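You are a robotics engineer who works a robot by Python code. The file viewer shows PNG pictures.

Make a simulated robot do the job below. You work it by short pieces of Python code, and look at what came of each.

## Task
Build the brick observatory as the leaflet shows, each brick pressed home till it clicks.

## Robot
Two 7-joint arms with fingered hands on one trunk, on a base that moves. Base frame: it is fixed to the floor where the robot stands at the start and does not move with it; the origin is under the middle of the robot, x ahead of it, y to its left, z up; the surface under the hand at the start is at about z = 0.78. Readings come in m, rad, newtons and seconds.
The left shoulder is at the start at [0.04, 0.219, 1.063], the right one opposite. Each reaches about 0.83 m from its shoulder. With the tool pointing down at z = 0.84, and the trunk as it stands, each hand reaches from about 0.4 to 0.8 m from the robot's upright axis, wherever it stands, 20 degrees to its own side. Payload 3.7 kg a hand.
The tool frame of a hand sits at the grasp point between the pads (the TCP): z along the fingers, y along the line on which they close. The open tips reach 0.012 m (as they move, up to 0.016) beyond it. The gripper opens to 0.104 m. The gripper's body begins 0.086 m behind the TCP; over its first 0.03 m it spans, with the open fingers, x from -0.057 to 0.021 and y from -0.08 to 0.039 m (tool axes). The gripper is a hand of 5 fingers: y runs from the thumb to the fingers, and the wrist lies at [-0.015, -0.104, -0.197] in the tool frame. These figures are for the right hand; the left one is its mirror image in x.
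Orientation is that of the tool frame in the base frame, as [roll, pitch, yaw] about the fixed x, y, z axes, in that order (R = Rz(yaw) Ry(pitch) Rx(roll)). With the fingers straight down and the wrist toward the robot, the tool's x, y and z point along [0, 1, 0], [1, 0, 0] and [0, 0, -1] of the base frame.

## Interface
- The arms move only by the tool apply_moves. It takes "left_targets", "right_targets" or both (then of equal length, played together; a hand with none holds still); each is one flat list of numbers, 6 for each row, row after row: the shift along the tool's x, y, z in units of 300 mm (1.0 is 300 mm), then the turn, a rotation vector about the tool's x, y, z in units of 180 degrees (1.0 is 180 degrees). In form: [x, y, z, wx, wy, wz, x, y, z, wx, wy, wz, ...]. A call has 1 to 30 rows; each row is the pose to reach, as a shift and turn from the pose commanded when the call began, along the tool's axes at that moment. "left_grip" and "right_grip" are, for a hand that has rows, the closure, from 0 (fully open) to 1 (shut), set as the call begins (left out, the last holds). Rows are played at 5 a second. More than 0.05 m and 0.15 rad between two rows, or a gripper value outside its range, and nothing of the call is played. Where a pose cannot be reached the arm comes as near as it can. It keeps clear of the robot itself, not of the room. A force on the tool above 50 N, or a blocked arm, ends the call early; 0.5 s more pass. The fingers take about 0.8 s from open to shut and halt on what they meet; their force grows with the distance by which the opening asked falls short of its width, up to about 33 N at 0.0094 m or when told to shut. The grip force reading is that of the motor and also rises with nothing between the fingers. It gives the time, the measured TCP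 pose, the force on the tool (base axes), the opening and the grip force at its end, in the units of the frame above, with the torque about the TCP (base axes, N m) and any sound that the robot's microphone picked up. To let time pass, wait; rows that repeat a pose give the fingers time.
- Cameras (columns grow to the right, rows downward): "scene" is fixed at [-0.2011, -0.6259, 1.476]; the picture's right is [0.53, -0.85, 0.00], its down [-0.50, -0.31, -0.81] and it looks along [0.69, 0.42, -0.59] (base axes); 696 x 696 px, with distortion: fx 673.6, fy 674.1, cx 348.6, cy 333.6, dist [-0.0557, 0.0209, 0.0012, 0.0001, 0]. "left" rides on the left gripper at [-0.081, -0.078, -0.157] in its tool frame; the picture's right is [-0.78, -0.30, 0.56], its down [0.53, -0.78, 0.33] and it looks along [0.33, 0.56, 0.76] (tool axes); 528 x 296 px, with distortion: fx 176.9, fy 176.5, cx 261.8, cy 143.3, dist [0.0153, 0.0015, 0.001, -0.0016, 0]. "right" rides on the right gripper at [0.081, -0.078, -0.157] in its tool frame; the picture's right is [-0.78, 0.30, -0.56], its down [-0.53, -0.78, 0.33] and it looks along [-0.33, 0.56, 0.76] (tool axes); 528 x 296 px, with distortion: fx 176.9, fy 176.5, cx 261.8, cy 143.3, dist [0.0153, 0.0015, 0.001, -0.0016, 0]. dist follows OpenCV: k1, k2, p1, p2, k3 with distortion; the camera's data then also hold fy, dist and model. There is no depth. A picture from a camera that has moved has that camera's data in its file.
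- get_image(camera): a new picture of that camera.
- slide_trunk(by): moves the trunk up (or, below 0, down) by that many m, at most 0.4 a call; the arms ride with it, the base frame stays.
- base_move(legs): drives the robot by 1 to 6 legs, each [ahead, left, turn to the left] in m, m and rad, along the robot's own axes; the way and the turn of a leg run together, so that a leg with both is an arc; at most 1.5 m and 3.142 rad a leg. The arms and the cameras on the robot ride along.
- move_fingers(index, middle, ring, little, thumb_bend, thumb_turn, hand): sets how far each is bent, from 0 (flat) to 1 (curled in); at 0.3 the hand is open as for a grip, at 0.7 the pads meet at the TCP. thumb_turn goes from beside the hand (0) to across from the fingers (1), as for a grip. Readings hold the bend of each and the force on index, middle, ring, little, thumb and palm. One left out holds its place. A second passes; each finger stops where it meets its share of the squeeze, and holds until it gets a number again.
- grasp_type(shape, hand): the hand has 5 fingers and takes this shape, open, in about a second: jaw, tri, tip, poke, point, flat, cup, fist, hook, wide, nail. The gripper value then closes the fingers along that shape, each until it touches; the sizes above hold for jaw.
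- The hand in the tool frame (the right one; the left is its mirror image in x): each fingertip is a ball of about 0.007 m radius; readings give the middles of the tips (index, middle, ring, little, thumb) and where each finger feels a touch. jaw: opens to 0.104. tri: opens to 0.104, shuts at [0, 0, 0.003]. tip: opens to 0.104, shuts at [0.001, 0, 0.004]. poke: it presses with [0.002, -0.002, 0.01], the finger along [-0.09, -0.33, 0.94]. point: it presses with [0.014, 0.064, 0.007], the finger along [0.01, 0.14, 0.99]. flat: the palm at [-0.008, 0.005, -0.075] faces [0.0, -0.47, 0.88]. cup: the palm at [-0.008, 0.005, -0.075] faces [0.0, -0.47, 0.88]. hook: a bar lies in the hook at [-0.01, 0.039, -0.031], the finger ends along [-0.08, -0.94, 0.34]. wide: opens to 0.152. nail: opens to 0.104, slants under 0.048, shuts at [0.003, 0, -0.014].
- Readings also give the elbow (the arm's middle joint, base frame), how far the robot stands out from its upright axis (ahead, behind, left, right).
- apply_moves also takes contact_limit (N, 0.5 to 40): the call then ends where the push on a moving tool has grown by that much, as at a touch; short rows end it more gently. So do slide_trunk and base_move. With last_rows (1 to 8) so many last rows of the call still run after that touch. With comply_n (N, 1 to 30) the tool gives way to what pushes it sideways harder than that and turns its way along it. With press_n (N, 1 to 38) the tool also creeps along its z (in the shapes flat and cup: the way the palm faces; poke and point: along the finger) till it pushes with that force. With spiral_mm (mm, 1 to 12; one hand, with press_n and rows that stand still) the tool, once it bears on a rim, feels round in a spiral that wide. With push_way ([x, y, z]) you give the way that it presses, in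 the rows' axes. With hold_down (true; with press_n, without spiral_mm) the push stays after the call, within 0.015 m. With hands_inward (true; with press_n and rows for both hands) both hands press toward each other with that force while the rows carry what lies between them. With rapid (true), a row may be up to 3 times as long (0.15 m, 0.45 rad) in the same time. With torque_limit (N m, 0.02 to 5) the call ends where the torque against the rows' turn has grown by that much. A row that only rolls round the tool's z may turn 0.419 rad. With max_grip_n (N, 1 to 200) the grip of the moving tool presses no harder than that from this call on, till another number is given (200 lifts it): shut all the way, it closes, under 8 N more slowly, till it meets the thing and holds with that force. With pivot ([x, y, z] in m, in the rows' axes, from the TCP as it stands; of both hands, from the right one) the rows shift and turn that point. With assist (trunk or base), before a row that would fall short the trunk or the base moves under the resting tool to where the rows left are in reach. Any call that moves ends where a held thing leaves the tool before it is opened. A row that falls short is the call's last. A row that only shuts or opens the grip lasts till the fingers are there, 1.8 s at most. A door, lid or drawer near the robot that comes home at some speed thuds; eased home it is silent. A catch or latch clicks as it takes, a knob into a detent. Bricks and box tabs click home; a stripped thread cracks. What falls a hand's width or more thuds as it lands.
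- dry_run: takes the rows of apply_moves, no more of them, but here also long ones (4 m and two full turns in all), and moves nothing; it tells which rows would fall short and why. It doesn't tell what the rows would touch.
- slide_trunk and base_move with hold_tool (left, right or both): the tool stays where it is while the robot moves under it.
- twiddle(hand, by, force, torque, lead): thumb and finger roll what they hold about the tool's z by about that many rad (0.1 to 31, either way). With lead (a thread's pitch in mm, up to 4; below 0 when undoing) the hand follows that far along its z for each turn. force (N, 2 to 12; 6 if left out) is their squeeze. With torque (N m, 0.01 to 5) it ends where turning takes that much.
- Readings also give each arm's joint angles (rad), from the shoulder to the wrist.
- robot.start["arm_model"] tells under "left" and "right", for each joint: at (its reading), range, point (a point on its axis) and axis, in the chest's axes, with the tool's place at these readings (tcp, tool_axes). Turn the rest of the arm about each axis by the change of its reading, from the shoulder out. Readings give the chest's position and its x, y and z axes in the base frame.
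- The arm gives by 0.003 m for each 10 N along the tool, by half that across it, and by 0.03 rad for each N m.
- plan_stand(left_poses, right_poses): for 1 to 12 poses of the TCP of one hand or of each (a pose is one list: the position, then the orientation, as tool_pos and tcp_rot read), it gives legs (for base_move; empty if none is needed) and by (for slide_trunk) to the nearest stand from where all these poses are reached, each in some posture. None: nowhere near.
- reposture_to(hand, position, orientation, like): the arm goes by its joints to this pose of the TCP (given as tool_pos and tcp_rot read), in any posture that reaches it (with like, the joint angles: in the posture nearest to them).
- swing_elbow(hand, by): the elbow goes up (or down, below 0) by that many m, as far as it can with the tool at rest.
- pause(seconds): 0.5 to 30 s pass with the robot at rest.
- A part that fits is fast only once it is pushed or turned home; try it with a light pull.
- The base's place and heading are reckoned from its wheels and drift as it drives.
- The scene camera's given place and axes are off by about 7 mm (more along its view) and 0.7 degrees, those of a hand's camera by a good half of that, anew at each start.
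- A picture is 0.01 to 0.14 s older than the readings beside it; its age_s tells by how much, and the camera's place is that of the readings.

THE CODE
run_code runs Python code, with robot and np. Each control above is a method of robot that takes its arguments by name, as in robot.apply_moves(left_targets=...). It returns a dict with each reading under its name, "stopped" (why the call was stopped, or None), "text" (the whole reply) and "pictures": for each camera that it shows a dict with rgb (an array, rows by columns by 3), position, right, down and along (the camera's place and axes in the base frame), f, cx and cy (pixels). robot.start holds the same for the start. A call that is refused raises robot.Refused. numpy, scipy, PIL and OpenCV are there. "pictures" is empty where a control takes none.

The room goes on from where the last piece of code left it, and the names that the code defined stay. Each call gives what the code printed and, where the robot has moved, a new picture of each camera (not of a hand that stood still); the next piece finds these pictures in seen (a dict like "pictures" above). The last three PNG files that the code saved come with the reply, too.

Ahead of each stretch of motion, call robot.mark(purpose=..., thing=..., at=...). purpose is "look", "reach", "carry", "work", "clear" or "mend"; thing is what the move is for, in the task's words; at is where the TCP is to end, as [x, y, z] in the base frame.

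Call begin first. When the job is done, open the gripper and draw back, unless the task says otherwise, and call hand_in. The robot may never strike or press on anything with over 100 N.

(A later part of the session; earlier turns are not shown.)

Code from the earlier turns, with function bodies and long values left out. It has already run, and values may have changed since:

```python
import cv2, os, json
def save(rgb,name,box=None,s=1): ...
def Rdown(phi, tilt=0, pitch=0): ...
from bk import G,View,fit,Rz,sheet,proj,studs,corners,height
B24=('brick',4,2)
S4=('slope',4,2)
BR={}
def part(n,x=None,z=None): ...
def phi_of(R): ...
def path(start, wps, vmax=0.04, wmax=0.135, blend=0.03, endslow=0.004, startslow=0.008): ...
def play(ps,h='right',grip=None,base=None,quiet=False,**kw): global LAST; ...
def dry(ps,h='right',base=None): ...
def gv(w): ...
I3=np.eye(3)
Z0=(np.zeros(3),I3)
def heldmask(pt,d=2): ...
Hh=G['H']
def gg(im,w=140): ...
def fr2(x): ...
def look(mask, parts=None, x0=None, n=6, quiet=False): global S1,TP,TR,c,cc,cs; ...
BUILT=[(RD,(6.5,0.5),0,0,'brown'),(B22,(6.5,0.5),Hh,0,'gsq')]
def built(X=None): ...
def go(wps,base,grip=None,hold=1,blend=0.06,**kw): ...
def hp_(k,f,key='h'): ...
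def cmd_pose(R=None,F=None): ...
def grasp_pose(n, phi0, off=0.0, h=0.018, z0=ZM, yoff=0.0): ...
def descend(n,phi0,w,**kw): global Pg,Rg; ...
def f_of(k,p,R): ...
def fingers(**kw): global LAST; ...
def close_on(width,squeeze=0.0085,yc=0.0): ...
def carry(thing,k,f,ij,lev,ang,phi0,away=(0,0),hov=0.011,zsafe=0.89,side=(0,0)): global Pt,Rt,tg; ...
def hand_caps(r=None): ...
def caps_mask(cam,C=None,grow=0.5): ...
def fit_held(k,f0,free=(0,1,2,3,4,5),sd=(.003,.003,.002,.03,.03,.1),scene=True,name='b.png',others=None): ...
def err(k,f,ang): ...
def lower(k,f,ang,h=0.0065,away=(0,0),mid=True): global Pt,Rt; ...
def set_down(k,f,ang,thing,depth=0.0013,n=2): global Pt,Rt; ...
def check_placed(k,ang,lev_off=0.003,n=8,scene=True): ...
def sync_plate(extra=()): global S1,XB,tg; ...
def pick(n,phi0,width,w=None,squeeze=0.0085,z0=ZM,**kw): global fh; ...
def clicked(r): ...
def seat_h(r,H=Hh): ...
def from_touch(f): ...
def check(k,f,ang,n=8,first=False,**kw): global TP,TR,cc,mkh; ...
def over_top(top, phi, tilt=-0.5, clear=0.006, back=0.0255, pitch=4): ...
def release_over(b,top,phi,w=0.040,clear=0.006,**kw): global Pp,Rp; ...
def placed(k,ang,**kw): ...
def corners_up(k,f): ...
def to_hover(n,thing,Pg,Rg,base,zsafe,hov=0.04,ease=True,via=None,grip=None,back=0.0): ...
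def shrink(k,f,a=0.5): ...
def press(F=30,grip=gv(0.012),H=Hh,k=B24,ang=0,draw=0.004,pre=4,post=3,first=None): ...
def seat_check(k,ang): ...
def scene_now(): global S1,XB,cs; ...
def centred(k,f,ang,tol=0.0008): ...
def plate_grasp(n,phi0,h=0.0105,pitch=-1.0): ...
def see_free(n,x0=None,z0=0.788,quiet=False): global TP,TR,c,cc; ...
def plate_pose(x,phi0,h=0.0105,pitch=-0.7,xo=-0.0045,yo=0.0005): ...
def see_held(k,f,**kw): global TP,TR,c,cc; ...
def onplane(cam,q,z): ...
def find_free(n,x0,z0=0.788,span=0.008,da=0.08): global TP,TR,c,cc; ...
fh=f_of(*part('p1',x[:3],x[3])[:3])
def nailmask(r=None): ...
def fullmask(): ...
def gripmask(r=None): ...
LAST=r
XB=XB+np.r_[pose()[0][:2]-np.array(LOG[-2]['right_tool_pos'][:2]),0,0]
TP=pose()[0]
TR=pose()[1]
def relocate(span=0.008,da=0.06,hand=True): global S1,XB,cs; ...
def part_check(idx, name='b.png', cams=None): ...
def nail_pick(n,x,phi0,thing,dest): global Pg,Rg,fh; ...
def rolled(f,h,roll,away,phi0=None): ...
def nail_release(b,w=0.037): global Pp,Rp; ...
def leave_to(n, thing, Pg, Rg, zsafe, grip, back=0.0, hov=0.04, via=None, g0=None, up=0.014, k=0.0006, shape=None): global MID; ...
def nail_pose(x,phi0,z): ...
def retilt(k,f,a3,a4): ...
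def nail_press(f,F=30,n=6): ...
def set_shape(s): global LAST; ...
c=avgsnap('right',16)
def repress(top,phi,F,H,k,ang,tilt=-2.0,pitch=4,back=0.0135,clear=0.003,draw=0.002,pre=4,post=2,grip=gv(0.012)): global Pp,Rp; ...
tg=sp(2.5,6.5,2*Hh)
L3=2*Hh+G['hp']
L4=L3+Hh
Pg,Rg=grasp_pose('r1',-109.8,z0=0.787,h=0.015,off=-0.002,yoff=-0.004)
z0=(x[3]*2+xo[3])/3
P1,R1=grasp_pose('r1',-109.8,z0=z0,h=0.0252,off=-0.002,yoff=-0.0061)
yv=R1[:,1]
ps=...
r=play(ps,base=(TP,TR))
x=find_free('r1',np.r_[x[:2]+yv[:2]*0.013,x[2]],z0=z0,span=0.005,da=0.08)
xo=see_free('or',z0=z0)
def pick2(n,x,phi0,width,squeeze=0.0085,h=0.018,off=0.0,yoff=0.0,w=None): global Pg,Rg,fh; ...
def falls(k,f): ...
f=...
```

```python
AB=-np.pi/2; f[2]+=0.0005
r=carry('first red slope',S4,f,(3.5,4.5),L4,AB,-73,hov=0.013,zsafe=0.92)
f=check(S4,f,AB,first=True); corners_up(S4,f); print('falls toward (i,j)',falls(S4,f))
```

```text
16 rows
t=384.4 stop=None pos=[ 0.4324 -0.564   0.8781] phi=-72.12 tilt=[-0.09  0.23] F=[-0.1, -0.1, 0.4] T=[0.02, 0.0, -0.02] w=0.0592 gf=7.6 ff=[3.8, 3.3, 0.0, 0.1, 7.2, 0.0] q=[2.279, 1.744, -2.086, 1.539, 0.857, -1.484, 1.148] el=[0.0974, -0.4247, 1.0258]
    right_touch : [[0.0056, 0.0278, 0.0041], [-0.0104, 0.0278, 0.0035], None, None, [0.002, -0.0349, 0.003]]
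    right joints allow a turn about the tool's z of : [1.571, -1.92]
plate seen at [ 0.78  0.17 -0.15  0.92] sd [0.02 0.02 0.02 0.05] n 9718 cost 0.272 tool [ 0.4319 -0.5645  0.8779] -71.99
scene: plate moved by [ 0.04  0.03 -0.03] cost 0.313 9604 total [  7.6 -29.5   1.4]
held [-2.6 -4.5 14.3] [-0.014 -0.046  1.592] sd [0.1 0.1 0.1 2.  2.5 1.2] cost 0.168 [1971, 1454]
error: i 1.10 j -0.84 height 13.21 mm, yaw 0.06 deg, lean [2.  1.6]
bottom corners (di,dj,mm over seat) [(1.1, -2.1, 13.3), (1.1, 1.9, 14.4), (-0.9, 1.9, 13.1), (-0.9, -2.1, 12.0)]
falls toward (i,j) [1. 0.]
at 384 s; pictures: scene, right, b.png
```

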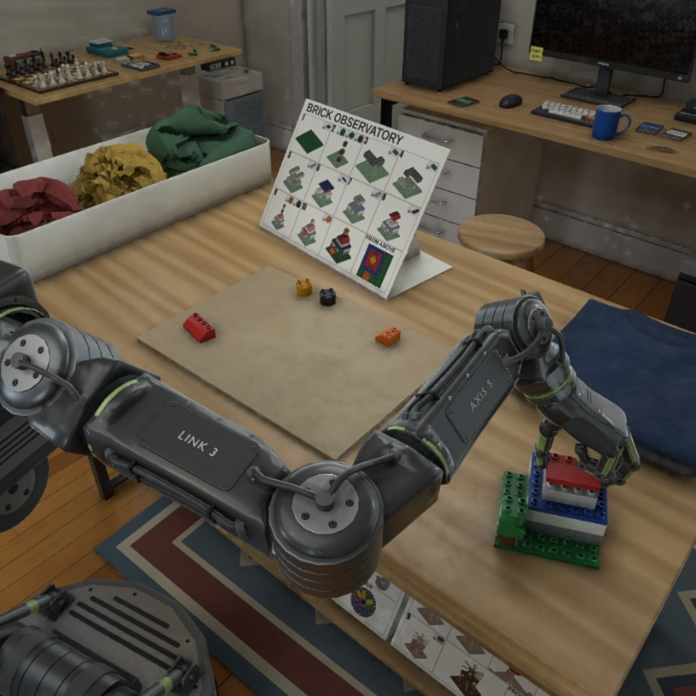

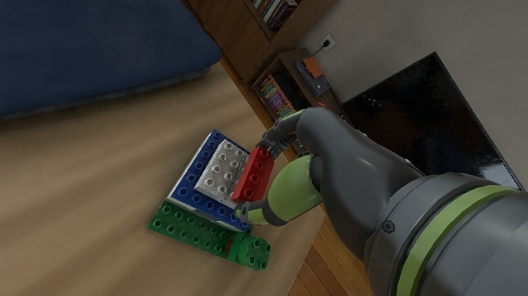

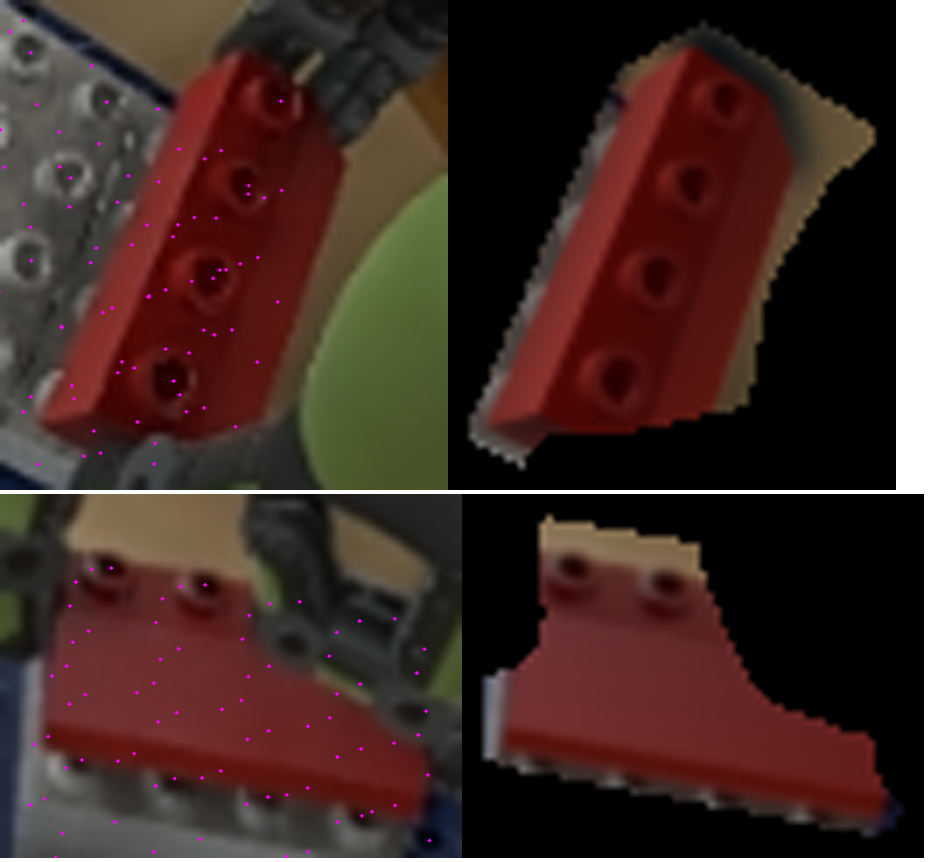

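```python
print(LAST['time'],LAST['right_tool_pos'],LAST['right_finger forces'],[b_[4] for b_ in BUILT])
f=check(S4,f,AB); e,ya=err(S4,f,AB)
if 0.009<e[2]<0.016 and np.abs(e[:2]).max()<0.003 and LAST['right_finger forces'][4]>3:
    f1=f.copy(); f1[3]*=0.8; f1[4]*=0.8
    b=set_down(S4,f1,AB,'first red slope')
    f=check(S4,f1,AB); ok=centred(S4,f,AB); corners_up(S4,f)
```

```text
384.4 [0.4324, -0.564, 0.8781] [3.8, 3.3, 0.0, 0.1, 7.2, 0.0] ['brown', 'gsq', 'ground', 'gB', 'gA', 'gC', 'gD', 'w6a', 'w6b', 'p1', 'p2', 'p3', 'w4a', 'w4b']
plate seen at [ 0.74  0.15 -0.13  0.94] sd [0.02 0.02 0.02 0.05] n 9755 cost 0.273 tool [ 0.432  -0.5645  0.8779] -72.02
scene: plate moved by [ 0.04 -0.01 -0.01] cost 0.311 9575 total [  7.6 -29.5   1.4]
held [-2.8 -4.5 14.3] [-0.013 -0.052  1.592] sd [0.1 0.1 0.1 1.9 2.5 1.2] cost 0.17 [1971, 1450]
error: i 1.23 j -0.85 height 13.22 mm, yaw 0.06 deg, lean [2.4 1.7]
error: i 1.23 j -0.85 height 13.22 mm, yaw 0.06 deg, lean [2.4 1.7]
t=385.3 stop=None pos=[ 0.4327 -0.5656  0.8685] phi=-71.87 tilt=[0.66 2.52] F=[-1.2, -0.6, 3.5] T=[0.01, 0.01, 0.0] w=0.0592 gf=7.1 ff=[3.8, 3.7, 0.0, 0.0, 7.2, 0.0] q=[2.274, 1.763, -2.094, 1.527, 0.881, -1.429, 1.152] el=[0.096, -0.4266, 1.0219]
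    right_touch : [[0.0062, 0.0275, 0.0035], [-0.0105, 0.0269, 0.0033], None, None, [0.0019, -0.0355, 0.0028]]
    right joints allow a turn about the tool's z of : [1.571, -1.745]
plate seen at [-0.07 -0.84 -0.09  0.22] sd [0.02 0.02 0.02 0.05] n 9712 cost 0.281 tool [ 0.4328 -0.5653  0.8685] -71.78
scene: plate moved by [ 0.04 -0.07  0.04] cost 0.312 9262 total [  7.6 -29.5   1.5]
held [-3.1 -4.8 14.3] [-0.006 -0.059  1.597] sd [0.1 0.1 0.1 2.1 3.6 1.3] cost 0.178 [1926, 1437]
error: i 0.47 j -0.28 height 3.81 mm, yaw -0.01 deg, lean [ 1. -0.]
worst corner off by 0.56 mm; height 3.81
bottom corners (di,dj,mm over seat) [(1.0, -2.0, 4.2), (1.0, 2.0, 3.9), (-1.0, 2.0, 3.4), (-1.0, -2.0, 3.7)]
at 385 s; pictures: scene, right, b.png
```

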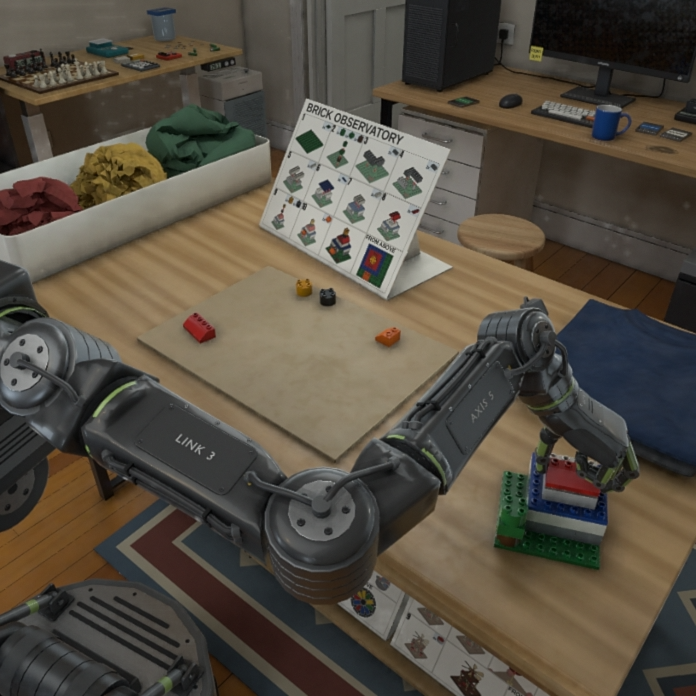

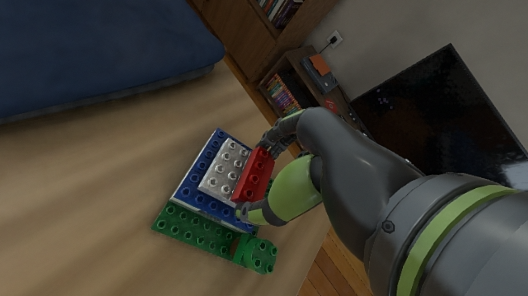

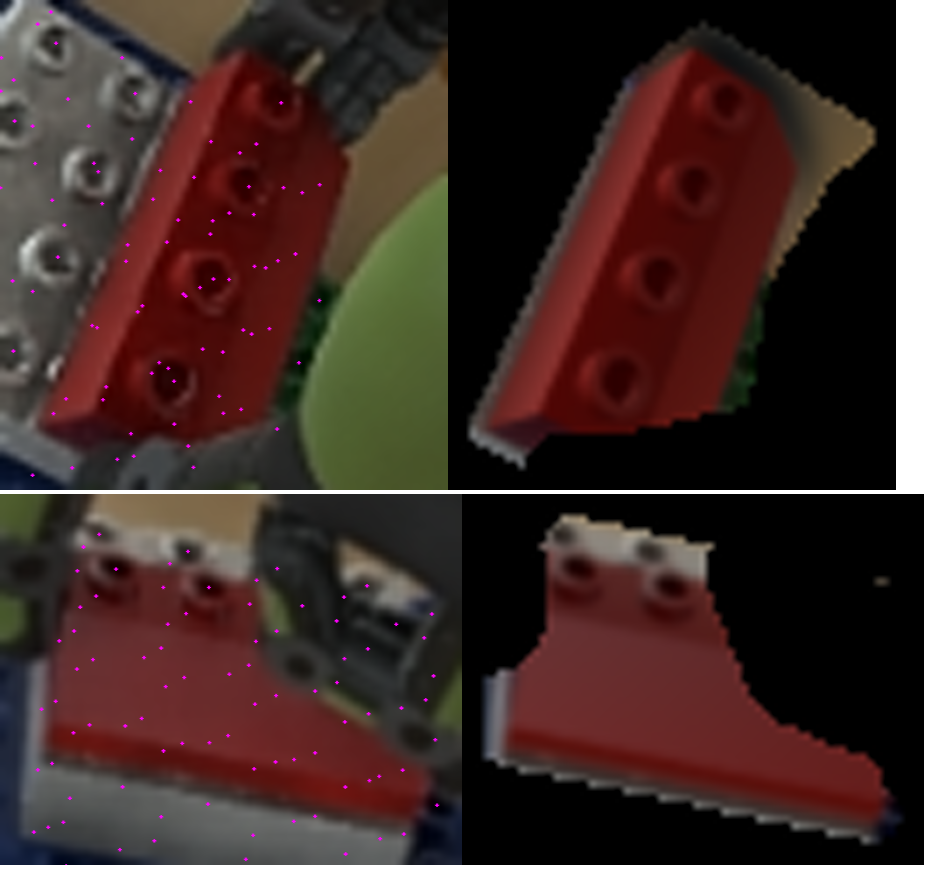

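```python
ph=np.degrees(XB[2])-90
topB=lambda:tg+[0,0,Hh+0.0035]+Rz(XB[2])@[-0.002,0,0]
r=release_over(b,topB(),ph,w=0.072,clear=0.008,back=0.0125,pitch=4,tilt=-2.0)
f=placed(S4,AB); ok=centred(S4,f,AB,tol=0.001); corners_up(S4,f)
if ok:
    Pp,Rp=over_top(topB(),np.degrees(XB[2])-90,tilt=-2.0,clear=0.0005,back=0.012,pitch=4)
    r=play([(np.r_[Pp[:2],TP[2]],Rp)]*2+[(Pp+[0,0,0.004],Rp),(Pp,Rp)],base=(TP,TR),grip=gv(0.012))
    f=placed(S4,AB); corners_up(S4,f)
```

```text
t=386.9 stop=None pos=[ 0.4261 -0.5523  0.8991] phi=-72.91 tilt=[ 4.16 -2.12] F=[-0.4, -1.2, 0.5] T=[0.03, 0.03, -0.03] w=0.0756 gf=0.1 ff=[0.0, 0.1, 0.0, 0.1, 0.0, 0.0] q=[2.269, 1.702, -2.016, 1.513, 0.927, -1.602, 1.103] el=[0.1062, -0.4239, 1.0337]
    right joints allow a turn about the tool's z of : [1.571, -1.92]
scene: plate moved by [-0.03 -0.77  0.06] cost 0.311 9560 total [  7.6 -30.3   1.5]
plate seen at [ 0.51 -0.18 -0.05  1.73] sd [0.02 0.03 0.02 0.07] n 7038 cost 0.307 tool [ 0.4248 -0.5527  0.8975] -72.96
held [ 2.9 13.6 42.4] [-0.067  0.015  1.577] sd [0.1 0.  0.  1.6 3.1 1.3] cost 0.16 [1963, 2035]
error: i 0.34 j -0.09 height 3.84 mm, yaw -0.05 deg, lean [1.3 0.1]
press pose off by [-0.156  1.805  0.295] tips [[0.0091, 0.0429, 0.0056], [-0.0083, 0.0427, 0.0034], [0.0, -0.0445, 0.0031]]
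worst corner off by 0.38 mm; height 3.84
bottom corners (di,dj,mm over seat) [(1.0, -2.0, 4.3), (1.0, 2.0, 4.0), (-1.0, 2.0, 3.4), (-1.0, -2.0, 3.6)]
t=388.1 stop=None pos=[ 0.4244 -0.5512  0.8896] phi=-73.42 tilt=[ 4.1  -2.12] F=[-0.5, 0.7, 0.4] T=[0.02, 0.01, -0.02] w=0.0145 gf=6.1 ff=[0.0, 0.0, 0.0, 0.0, 0.1, 0.0] q=[2.255, 1.705, -2.025, 1.518, 0.929, -1.59, 1.124] el=[0.1061, -0.4224, 1.0341]
    right joints allow a turn about the tool's z of : [1.571, -1.92]
scene: plate moved by [0.03 0.02 0.02] cost 0.316 9562 total [  7.6 -30.3   1.6]
plate seen at [-0.51 -0.27 -0.2  -0.15] sd [0.02 0.03 0.02 0.06] n 8000 cost 0.27 tool [ 0.4242 -0.5519  0.8902] -73.24
held [ 3.4 14.1 34.6] [-0.069  0.03   1.567] sd [0.1 0.1 0.1 2.8 4.7 1.8] cost 0.301 [1800, 1456]
error: i -0.08 j 0.15 height 4.21 mm, yaw 0.23 deg, lean [ 0.4 -0. ]
press pose off by [ 0.5411 -0.2026  0.0665] tips [[0.0076, 0.0143, 0.0034], [-0.0082, 0.0133, 0.004], [0.0002, -0.0156, 0.0029]]
bottom corners (di,dj,mm over seat) [(1.0, -2.0, 4.4), (1.0, 2.0, 4.2), (-1.0, 2.0, 4.0), (-1.0, -2.0, 4.2)]
at 388 s; pictures: scene, right, b.png
```

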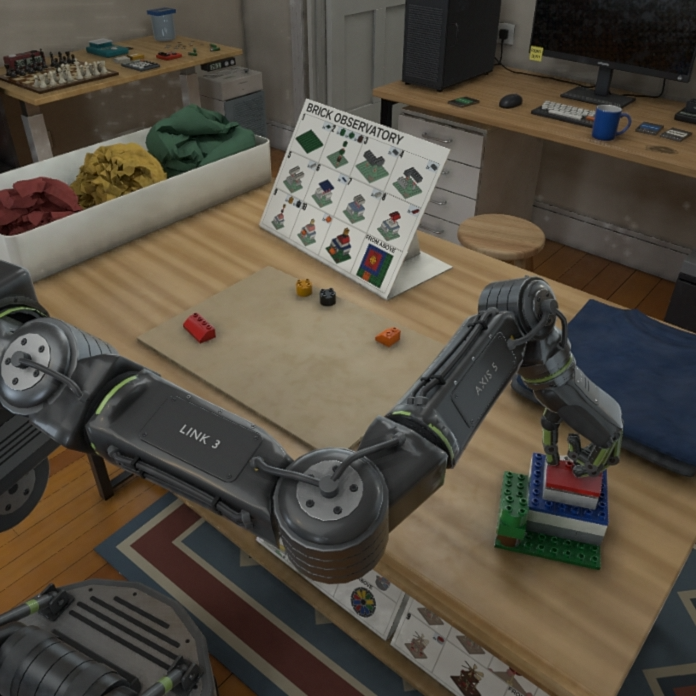

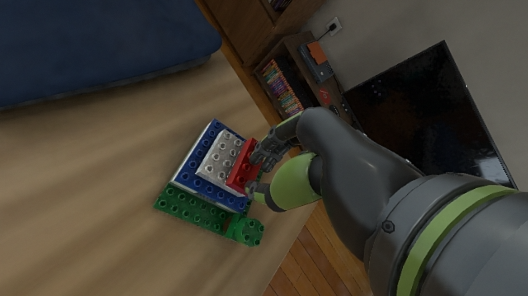

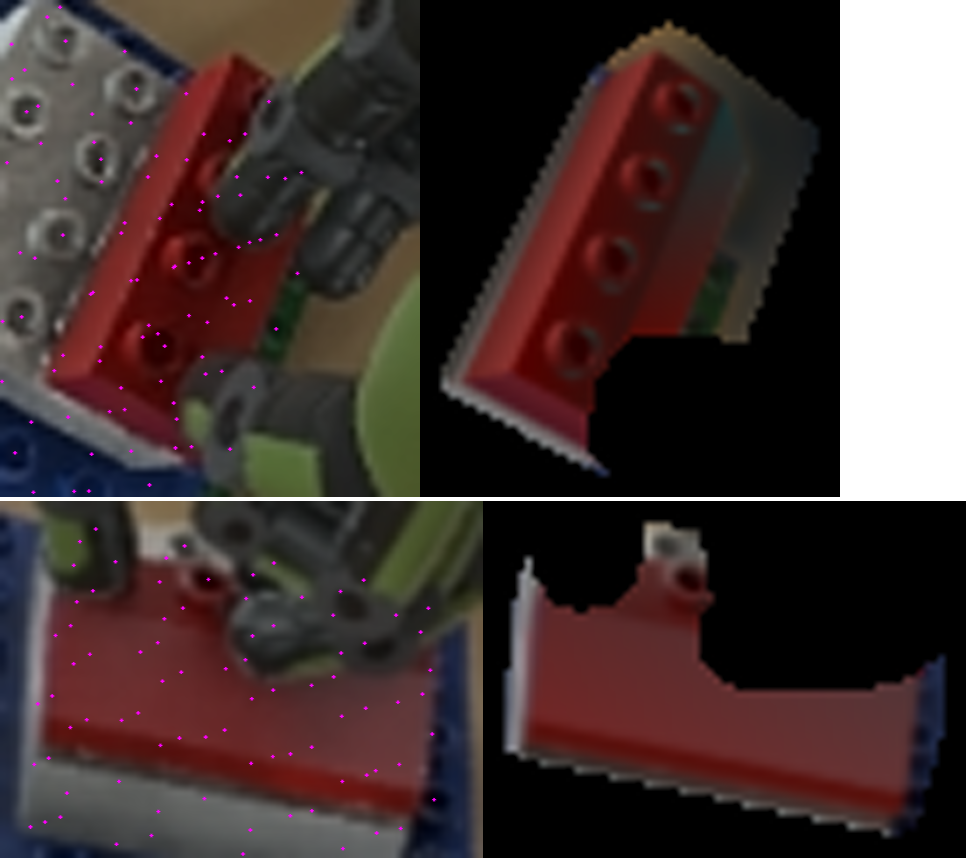

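```python
def way(ax,ay=0):
    R0=Rdown(phi_of(Rp)); v=R0@np.array([np.tan(np.radians(ax)),np.tan(np.radians(ay)),1.]); return (Rp.T@v/np.linalg.norm(v)).round(4).tolist()
def after(r,k,ang,H=Hh):
    print('click',clicked(r),'F on hand in tool',(Rdown(phi_of(Rp)).T@r['right_wrist_force']).round(1),'tips',[r['right_fingertips'][i] for i in(0,1,4)])
    look(fullmask()|heldmask((k,TR.T@(tg-TP),TR.T@Rz(XB[2]+ang)),3),built,n=3); print('touch over seat',seat_h(r,H),'touch (i,j) mm from centre',[(-(Rz(XB[2]).T@(TP+TR@t-tg))[:2]*1000).round(1).tolist() for t in r['right_touch'] if t is not None]); return seat_check(k,ang)
robot.mark(purpose='work',thing='first red slope, press it home',at=(TP-[0,0,0.006]).tolist())
r=play([(np.zeros(3),I3)]*4,base=Z0,press_n=20,push_way=way(-13)); f=after(r,S4,AB)
```

```text
t=389.4 stop=None pos=[ 0.4245 -0.5513  0.8842] phi=-73.34 tilt=[ 3.24 -1.32] F=[0.9, -1.0, 16.1] T=[-0.11, -0.15, 0.03] w=0.0102 gf=0.0 ff=[16.5, 0.1, 0.0, 0.0, 0.0, 0.1] q=[2.239, 1.723, -2.03, 1.531, 0.915, -1.555, 1.14] el=[0.1032, -0.4235, 1.0336]
    left_mean force : [-0.12, 0.27, 0.01]
    right_mean force : [0.89, -1.25, 9.71]
    right_touch : [[0.0066, 0.0113, 0.0095], None, None, None, None]
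    right joints allow a turn about the tool's z of : [1.571, -2.094]
click False F on hand in tool [  0.6   1.2 -16.1] tips [[0.0085, 0.0103, 0.0042], [-0.0092, 0.0135, 0.0041], [-0.0004, -0.0137, 0.0028]]
plate seen at [ 0.86  0.12 -0.14 -0.3 ] sd [0.02 0.03 0.02 0.06] n 8177 cost 0.259 tool [ 0.4234 -0.5529  0.8843] -73.2
touch over seat [np.float64(0.6)] touch (i,j) mm from centre [[-3.2, -0.1]]
scene: plate moved by [ 0.    0.   -0.01] cost 0.311 9497 total [  7.6 -30.3   1.5]
plate seen at [ 0.87  0.12 -0.13 -0.23] sd [0.02 0.03 0.02 0.06] n 8332 cost 0.274 tool [ 0.4234 -0.5529  0.8842] -73.21
held [ 4.1 12.5 29.3] [-0.079  0.006  1.568] sd [0.1 0.1 0.1 3.1 4.8 1.7] cost 0.202 [961, 1144]
error: i -0.36 j 0.05 height 3.82 mm, yaw 0.18 deg, lean [0.5 1.5]
bottom corners (di,dj,mm over seat) [(1.0, -2.0, 3.4), (1.0, 2.0, 4.8), (-1.0, 2.0, 4.3), (-1.0, -2.0, 2.9)]
at 389 s; pictures: scene, right, b.png
```

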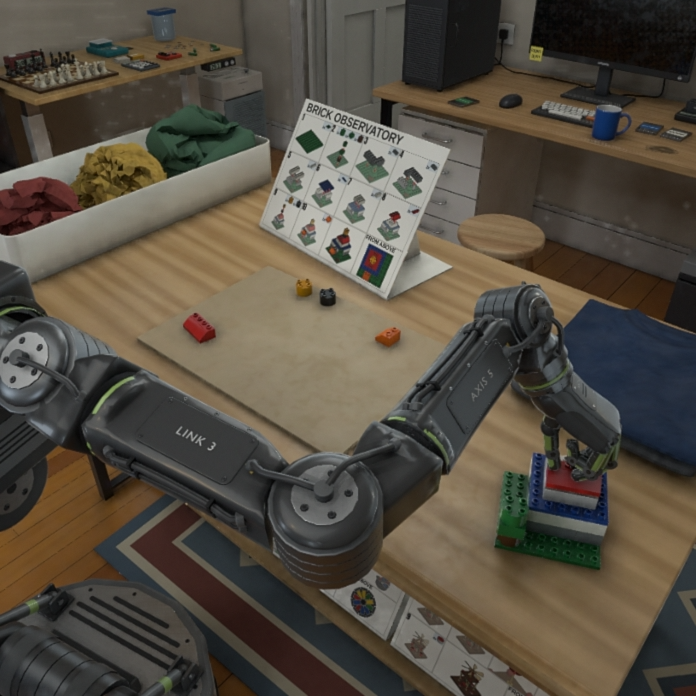

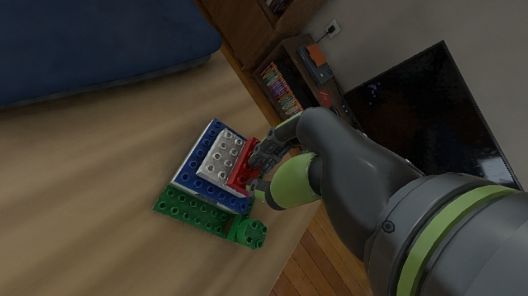

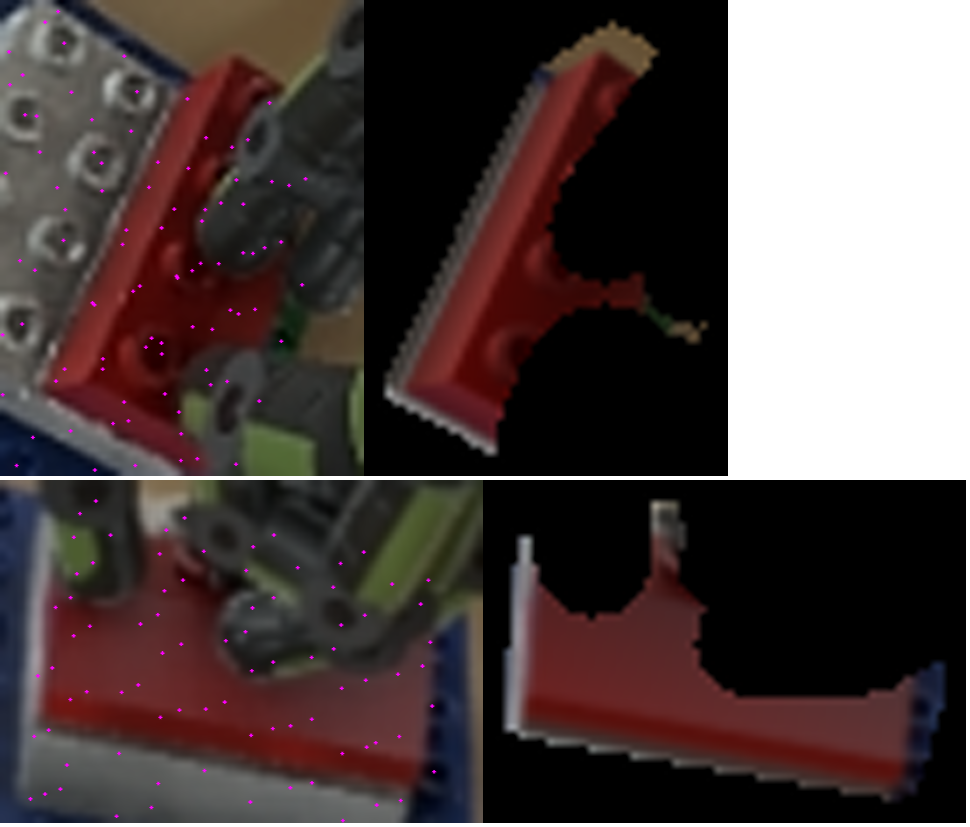

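```python
r=play([(np.zeros(3),I3)]*6,base=Z0,press_n=34,push_way=way(-15,2)); f=after(r,S4,AB)
```

```text
t=391.1 stop=None pos=[ 0.4233 -0.5523  0.8804] phi=-72.94 tilt=[ 2.21 -0.34] F=[2.3, -1.2, 33.6] T=[-0.27, -0.35, 0.02] w=0.0108 gf=0.1 ff=[35.4, 0.0, 0.0, 0.1, 1.1, 0.1] q=[2.224, 1.74, -2.03, 1.543, 0.902, -1.52, 1.15] el=[0.0946, -0.4248, 1.0291]
    left_mean force : [0.04, -0.23, 0.0]
    right_mean force : [2.54, -1.32, 28.41]
    right_touch : [[0.008, 0.0112, 0.0101], None, None, None, [0.002, -0.0171, 0.013]]
    right joints allow a turn about the tool's z of : [1.571, -1.92]
    heard : click
click True F on hand in tool [  1.9   1.8 -33.6] tips [[0.0086, 0.0112, 0.0033], [-0.0092, 0.0135, 0.0041], [-0.0005, -0.014, 0.0027]]
plate seen at [ 0.97 -0.51 -0.15 -0.01] sd [0.02 0.03 0.02 0.06] n 8349 cost 0.276 tool [ 0.4227 -0.5531  0.8808] -72.76
touch over seat [np.float64(-3.2), np.float64(-5.0)] touch (i,j) mm from centre [[-4.1, -0.0], [2.1, -28.4]]
scene: plate moved by [-0.04  0.02  0.02] cost 0.31 9445 total [  7.6 -30.3   1.6]
plate seen at [ 1.01 -0.53 -0.18  0.  ] sd [0.02 0.03 0.02 0.06] n 8517 cost 0.272 tool [ 0.4227 -0.5531  0.8808] -72.74
held [ 3.7 12.  29.1] [-0.037 -0.007  1.576] sd [0.1 0.1 0.1 2.5 4.  1.5] cost 0.185 [963, 1123]
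error: i 0.28 j 0.05 height 0.97 mm, yaw 0.11 deg, lean [0.7 0.2]
bottom corners (di,dj,mm over seat) [(1.0, -2.0, 1.2), (1.0, 2.0, 1.2), (-1.0, 2.0, 0.8), (-1.0, -2.0, 0.8)]
at 391 s; pictures: scene, right, b.png
```

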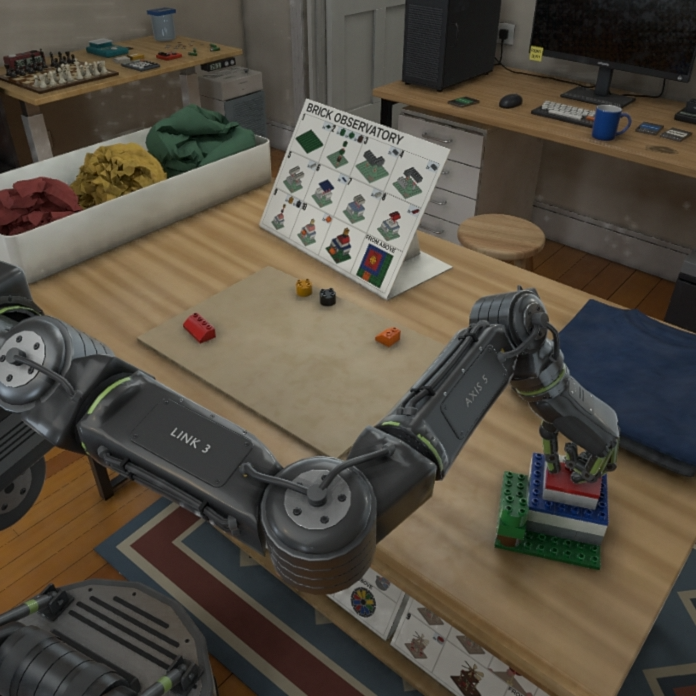

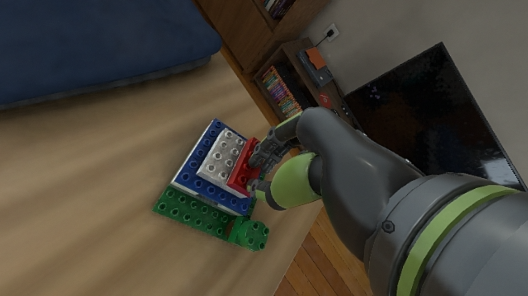

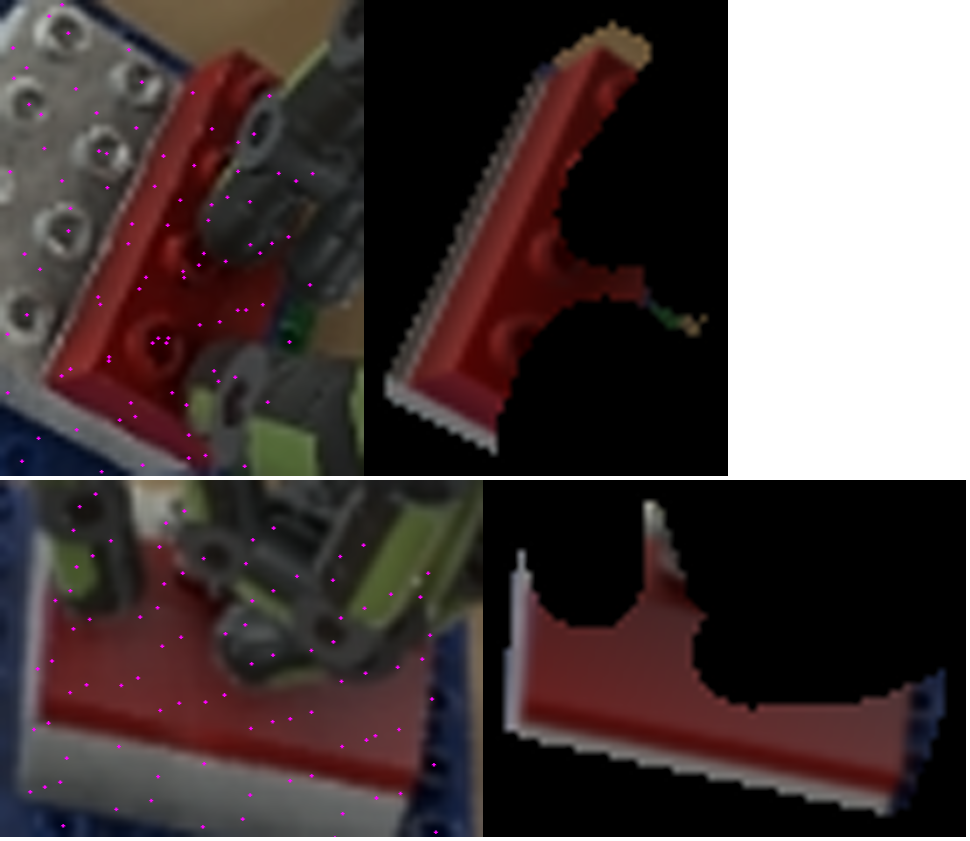

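```python
BUILT.append((S4,(3.5,4.5),L4,AB,'r1'))
def leave_to(n,thing,Pg,Rg,zsafe,grip,back=0.0,sx=0.0,hov=0.04,via=None,g0=None,up=0.02,k=0.0006):
    # ease off a press with the fingers (nearly) as they are, then open on the way to the next piece
    F=np.array(LAST['right_wrist_force']); F=F if np.linalg.norm(F)>2 else 0*F; R0=Rdown(phi_of(Rp))
    base=(TP-F*[0.0003,0.0003,k]-sx*R0[:,0]*0.7,Rp); p0=base[0]; dz=TP[2]-p0[2]; sh=np.r_[(F*0.0003)[:2],0]*0.7-back*R0[:,1]+sx*R0[:,0]
    pre=[(p0+[0,0,z_]+y_*sh,Rp) for z_,y_ in((0.38*dz,0.4),(0.76*dz,0.8),(dz+0.005,1),(dz+up,1))]
    st=pre[-1]; d=Pg[:2]-p0[:2]; u=d/np.linalg.norm(d)
    w=[(np.r_[st[0][:2],max(st[0][2]+0.015,zsafe)],Rp)]+([] if via is None else via)+[(np.r_[Pg[:2]-0.03*u,max(0.885,Pg[2]+hov+0.03)],Rg),(Pg+[0,0,hov],Rg)]
    ps=path(st,w,blend=0.05,startslow=0.012); t=dry(pre+ps,base=base)
    if 'every row is in reach' not in t: print('NOT MOVED:',t); return None
    robot.mark(purpose='clear',thing='brick just pressed home',at=st[0].tolist())
    r=play(pre,base=base,grip=g0)
    if r['stopped']: return r
    robot.mark(purpose='reach',thing=thing,at=Pg.tolist())
    print(len(ps),'rows'); return play(ps+[ps[-1]],base=st,grip=grip)
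Pg,Rg=grasp_pose('r2',71.3,z0=0.787,h=0.016,off=0.001)
r=leave_to('r2','second red slope',Pg,Rg,0.92,gv(0.074),hov=0.04,back=0.003,sx=0.004)
if r is not None and not r['stopped']:
    relocate(hand=False,span=0.008,da=0.04); part_check(len(built())-1)
    x=see_free('r2',z0=0.787)
```

```text
t=393.1 stop=None pos=[ 0.4214 -0.5517  0.898 ] phi=-73.24 tilt=[ 4.1  -1.95] F=[-0.5, -0.5, 1.1] T=[-0.01, 0.0, -0.01] w=0.012 gf=0.2 ff=[0.0, 0.1, 0.0, 0.0, 0.1, 0.1] q=[2.224, 1.716, -1.967, 1.534, 0.925, -1.611, 1.11] el=[0.1048, -0.4233, 1.0359]
    right joints allow a turn about the tool's z of : [1.571, -2.094]
24 rows
t=399.1 stop=None pos=[0.4846 0.1121 0.8406] phi=71.12 tilt=[ 0.09 -0.11] F=[0.5, 0.1, -0.2] T=[0.0, -0.02, 0.02] w=0.0766 gf=0.1 ff=[0.1, 0.0, 0.1, 0.0, 0.1, 0.1] q=[1.843, 0.642, -1.972, 1.888, 1.66, -0.639, 0.072] el=[0.3661, -0.2558, 1.1224]
    right joints allow a turn about the tool's z of : [3.316, -2.967]
coarse [ 0.3515  0.0027 -0.008   0.    ]
scene: plate moved by [-0.    0.   -0.01] cost 0.302 12282 -> total from start [ 11.  -39.2   1.6]
r1 corners [(1.0, -2.0, 0.6), (1.0, 2.0, 0.3), (-1.0, 2.0, -0.8), (-1.0, -2.0, -0.4)] cost 0.133
r2 at [ 0.4827  0.1121 -1.904   0.7874] moved [-1.26 -0.42 -0.4   0.43] cost 0.119 n 2232 in tool [ 0.001   0.0001  0.0536 -0.0012  0.0035 -1.5683]
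at 399 s; pictures: scene, right, left, c.png, a.png
```

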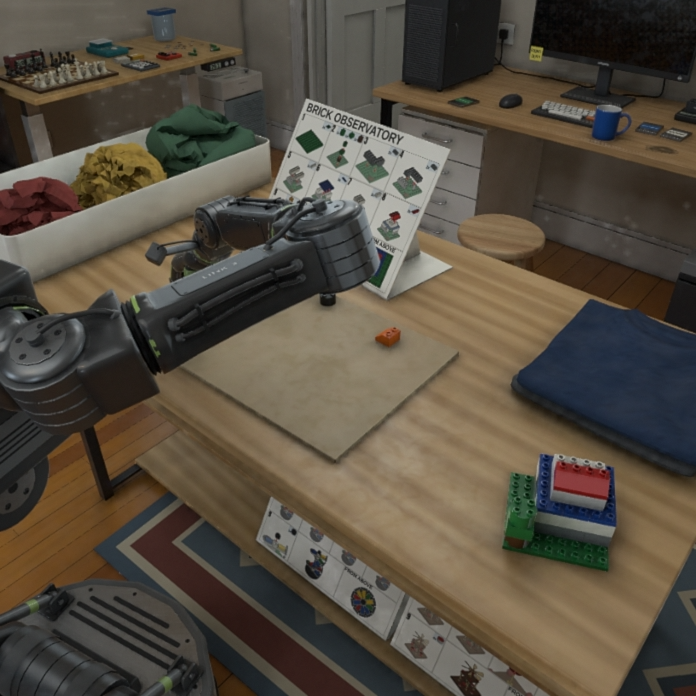

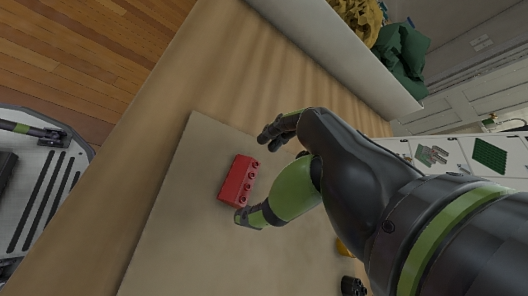

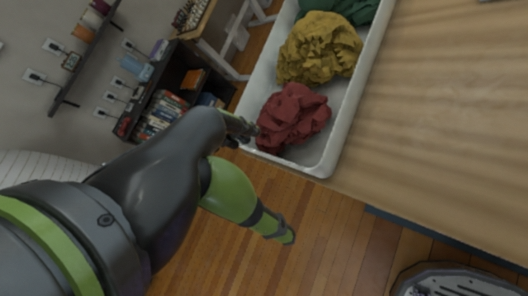

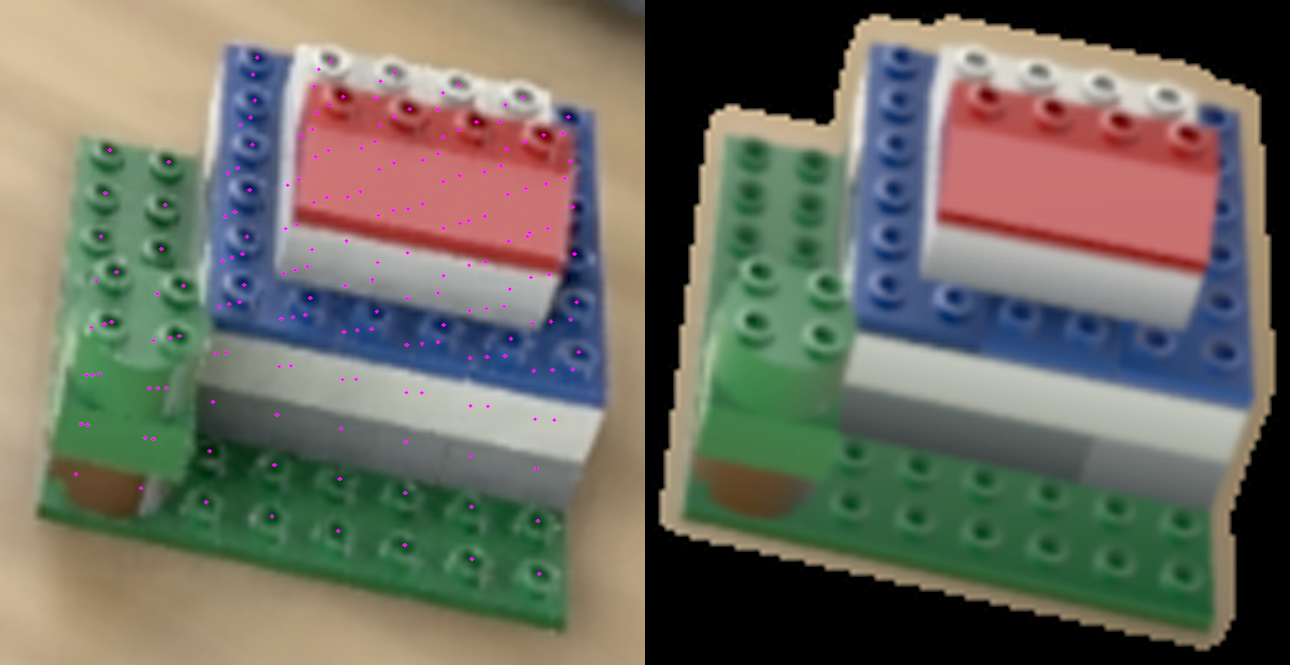

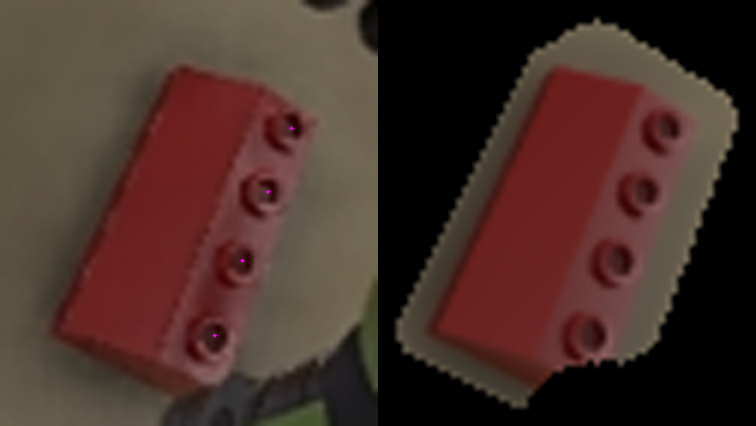

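```python
AA=np.pi/2
if pick2('r2',x,71,0.0631,h=0.016,off=0.0,yoff=0.0):
    f=see_held(S4,from_touch(fh)); f=shrink(S4,f,0.7); f[2]+=0.0005
    r=carry('second red slope',S4,f,(1.5,4.5),L4,AA,-73,away=(-0.005,0),hov=0.016,zsafe=0.935,side=(-0.004,0))
    if r is not None and not r['stopped']:
        f=check(S4,f,AA,first=True); corners_up(S4,f); print('falls toward (i,j)',falls(S4,f))
```

```text
4 rows
t=400.6 stop=None pos=[0.4791 0.1124 0.8032] phi=71.06 tilt=[-0.15  0.11] F=[-0.1, 0.1, -1.0] T=[0.0, 0.0, 0.0] w=0.0766 gf=0.0 ff=[0.0, 0.0, 0.1, 0.0, 0.0, 0.0] q=[1.787, 0.627, -2.03, 1.887, 1.571, -0.559, 0.115] el=[0.3712, -0.2531, 1.1067]
    right joints allow a turn about the tool's z of : [0.0, -2.967]
r2 at [ 0.4826  0.1128 -1.9003  0.7864] moved [-0.14  0.69  0.21 -1.05] cost 0.185 n 2008 in tool [-0.0036  0.001   0.0172  0.0027 -0.0024 -1.5722]
t=401.7 stop=None pos=[0.4791 0.1128 0.803 ] phi=71.06 tilt=[-0.15  0.11] F=[0.9, -1.6, -0.1] T=[0.01, -0.02, -0.02] w=0.0591 gf=7.4 ff=[4.6, 3.1, 0.0, 0.1, 7.7, 0.1] q=[1.787, 0.625, -2.03, 1.887, 1.569, -0.559, 0.117] el=[0.3701, -0.2496, 1.106]
    left_mean force : [0.06, -0.01, 0.02]
    right_mean force : [0.14, 0.0, -0.06]
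    right_touch : [[0.0056, 0.0311, 0.0053], [-0.0109, 0.0316, 0.0036], None, None, [0.0019, -0.0318, 0.0026]]
     [0.47, 0.48, 0.95, 0.96, 0.48, 0.98] [[0.006, 0.0357, 0.0044], [-0.0099, 0.0361, 0.0039], [0.0034, -0.0379, 0.0029]]
held [-2.4 -1.6 15.3] [ 0.002  0.016 -1.521] sd [0.2 0.2 0.3 4.5 7.3 3.1] cost 0.273 [1898]
world [0.4807 0.1111 0.7881] tool [0.4789 0.1134 0.8034]
26 rows
t=408.1 stop=None pos=[ 0.4708 -0.5622  0.8833] phi=-70.12 tilt=[-0.03 -0.8 ] F=[0.0, -0.4, -0.7] T=[0.0, -0.01, -0.01] w=0.0591 gf=7.5 ff=[4.6, 3.0, 0.1, 0.0, 7.7, 0.0] q=[2.093, 1.592, -1.99, 1.407, 0.949, -1.41, 1.155] el=[0.1367, -0.4206, 1.0527]
    right_touch : [[0.0067, 0.0316, 0.0054], [-0.0111, 0.0301, 0.0046], None, None, [0.0017, -0.0328, 0.0025]]
    right joints allow a turn about the tool's z of : [1.396, -1.745]
plate seen at [ 0.71 -0.58 -0.2   0.52] sd [0.03 0.03 0.02 0.06] n 7327 cost 0.224 tool [ 0.4709 -0.562   0.883 ] -69.95
scene: plate moved by [0.1  0.04 0.01] cost 0.277 11590 total [ 11.1 -39.1   1.7]
/workdir/runs/start0/bk.py:39: RuntimeWarning: divide by zero encountered in divide
  den=np.float32(nn[0])*dx+np.float32(nn[1])*dy+np.float32(nn[2])*dz; tt=np.float32(dd-np.dot(nn,o))/den
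held [-2.  -2.6 15.3] [ 0.004 -0.001 -1.535] sd [0.1 0.1 0.1 2.2 3.3 1.6] cost 0.218 [1983, 1487]
error: i -5.07 j -0.14 height 17.41 mm, yaw 1.04 deg, lean [0.8 0.1]
bottom corners (di,dj,mm over seat) [(-1.4, 2.0, 17.1), (-1.3, -2.0, 17.3), (0.7, -2.0, 17.7), (0.6, 2.0, 17.6)]
falls toward (i,j) [-1.   -0.02]
at 408 s; pictures: scene, right, a.png, b.png
```

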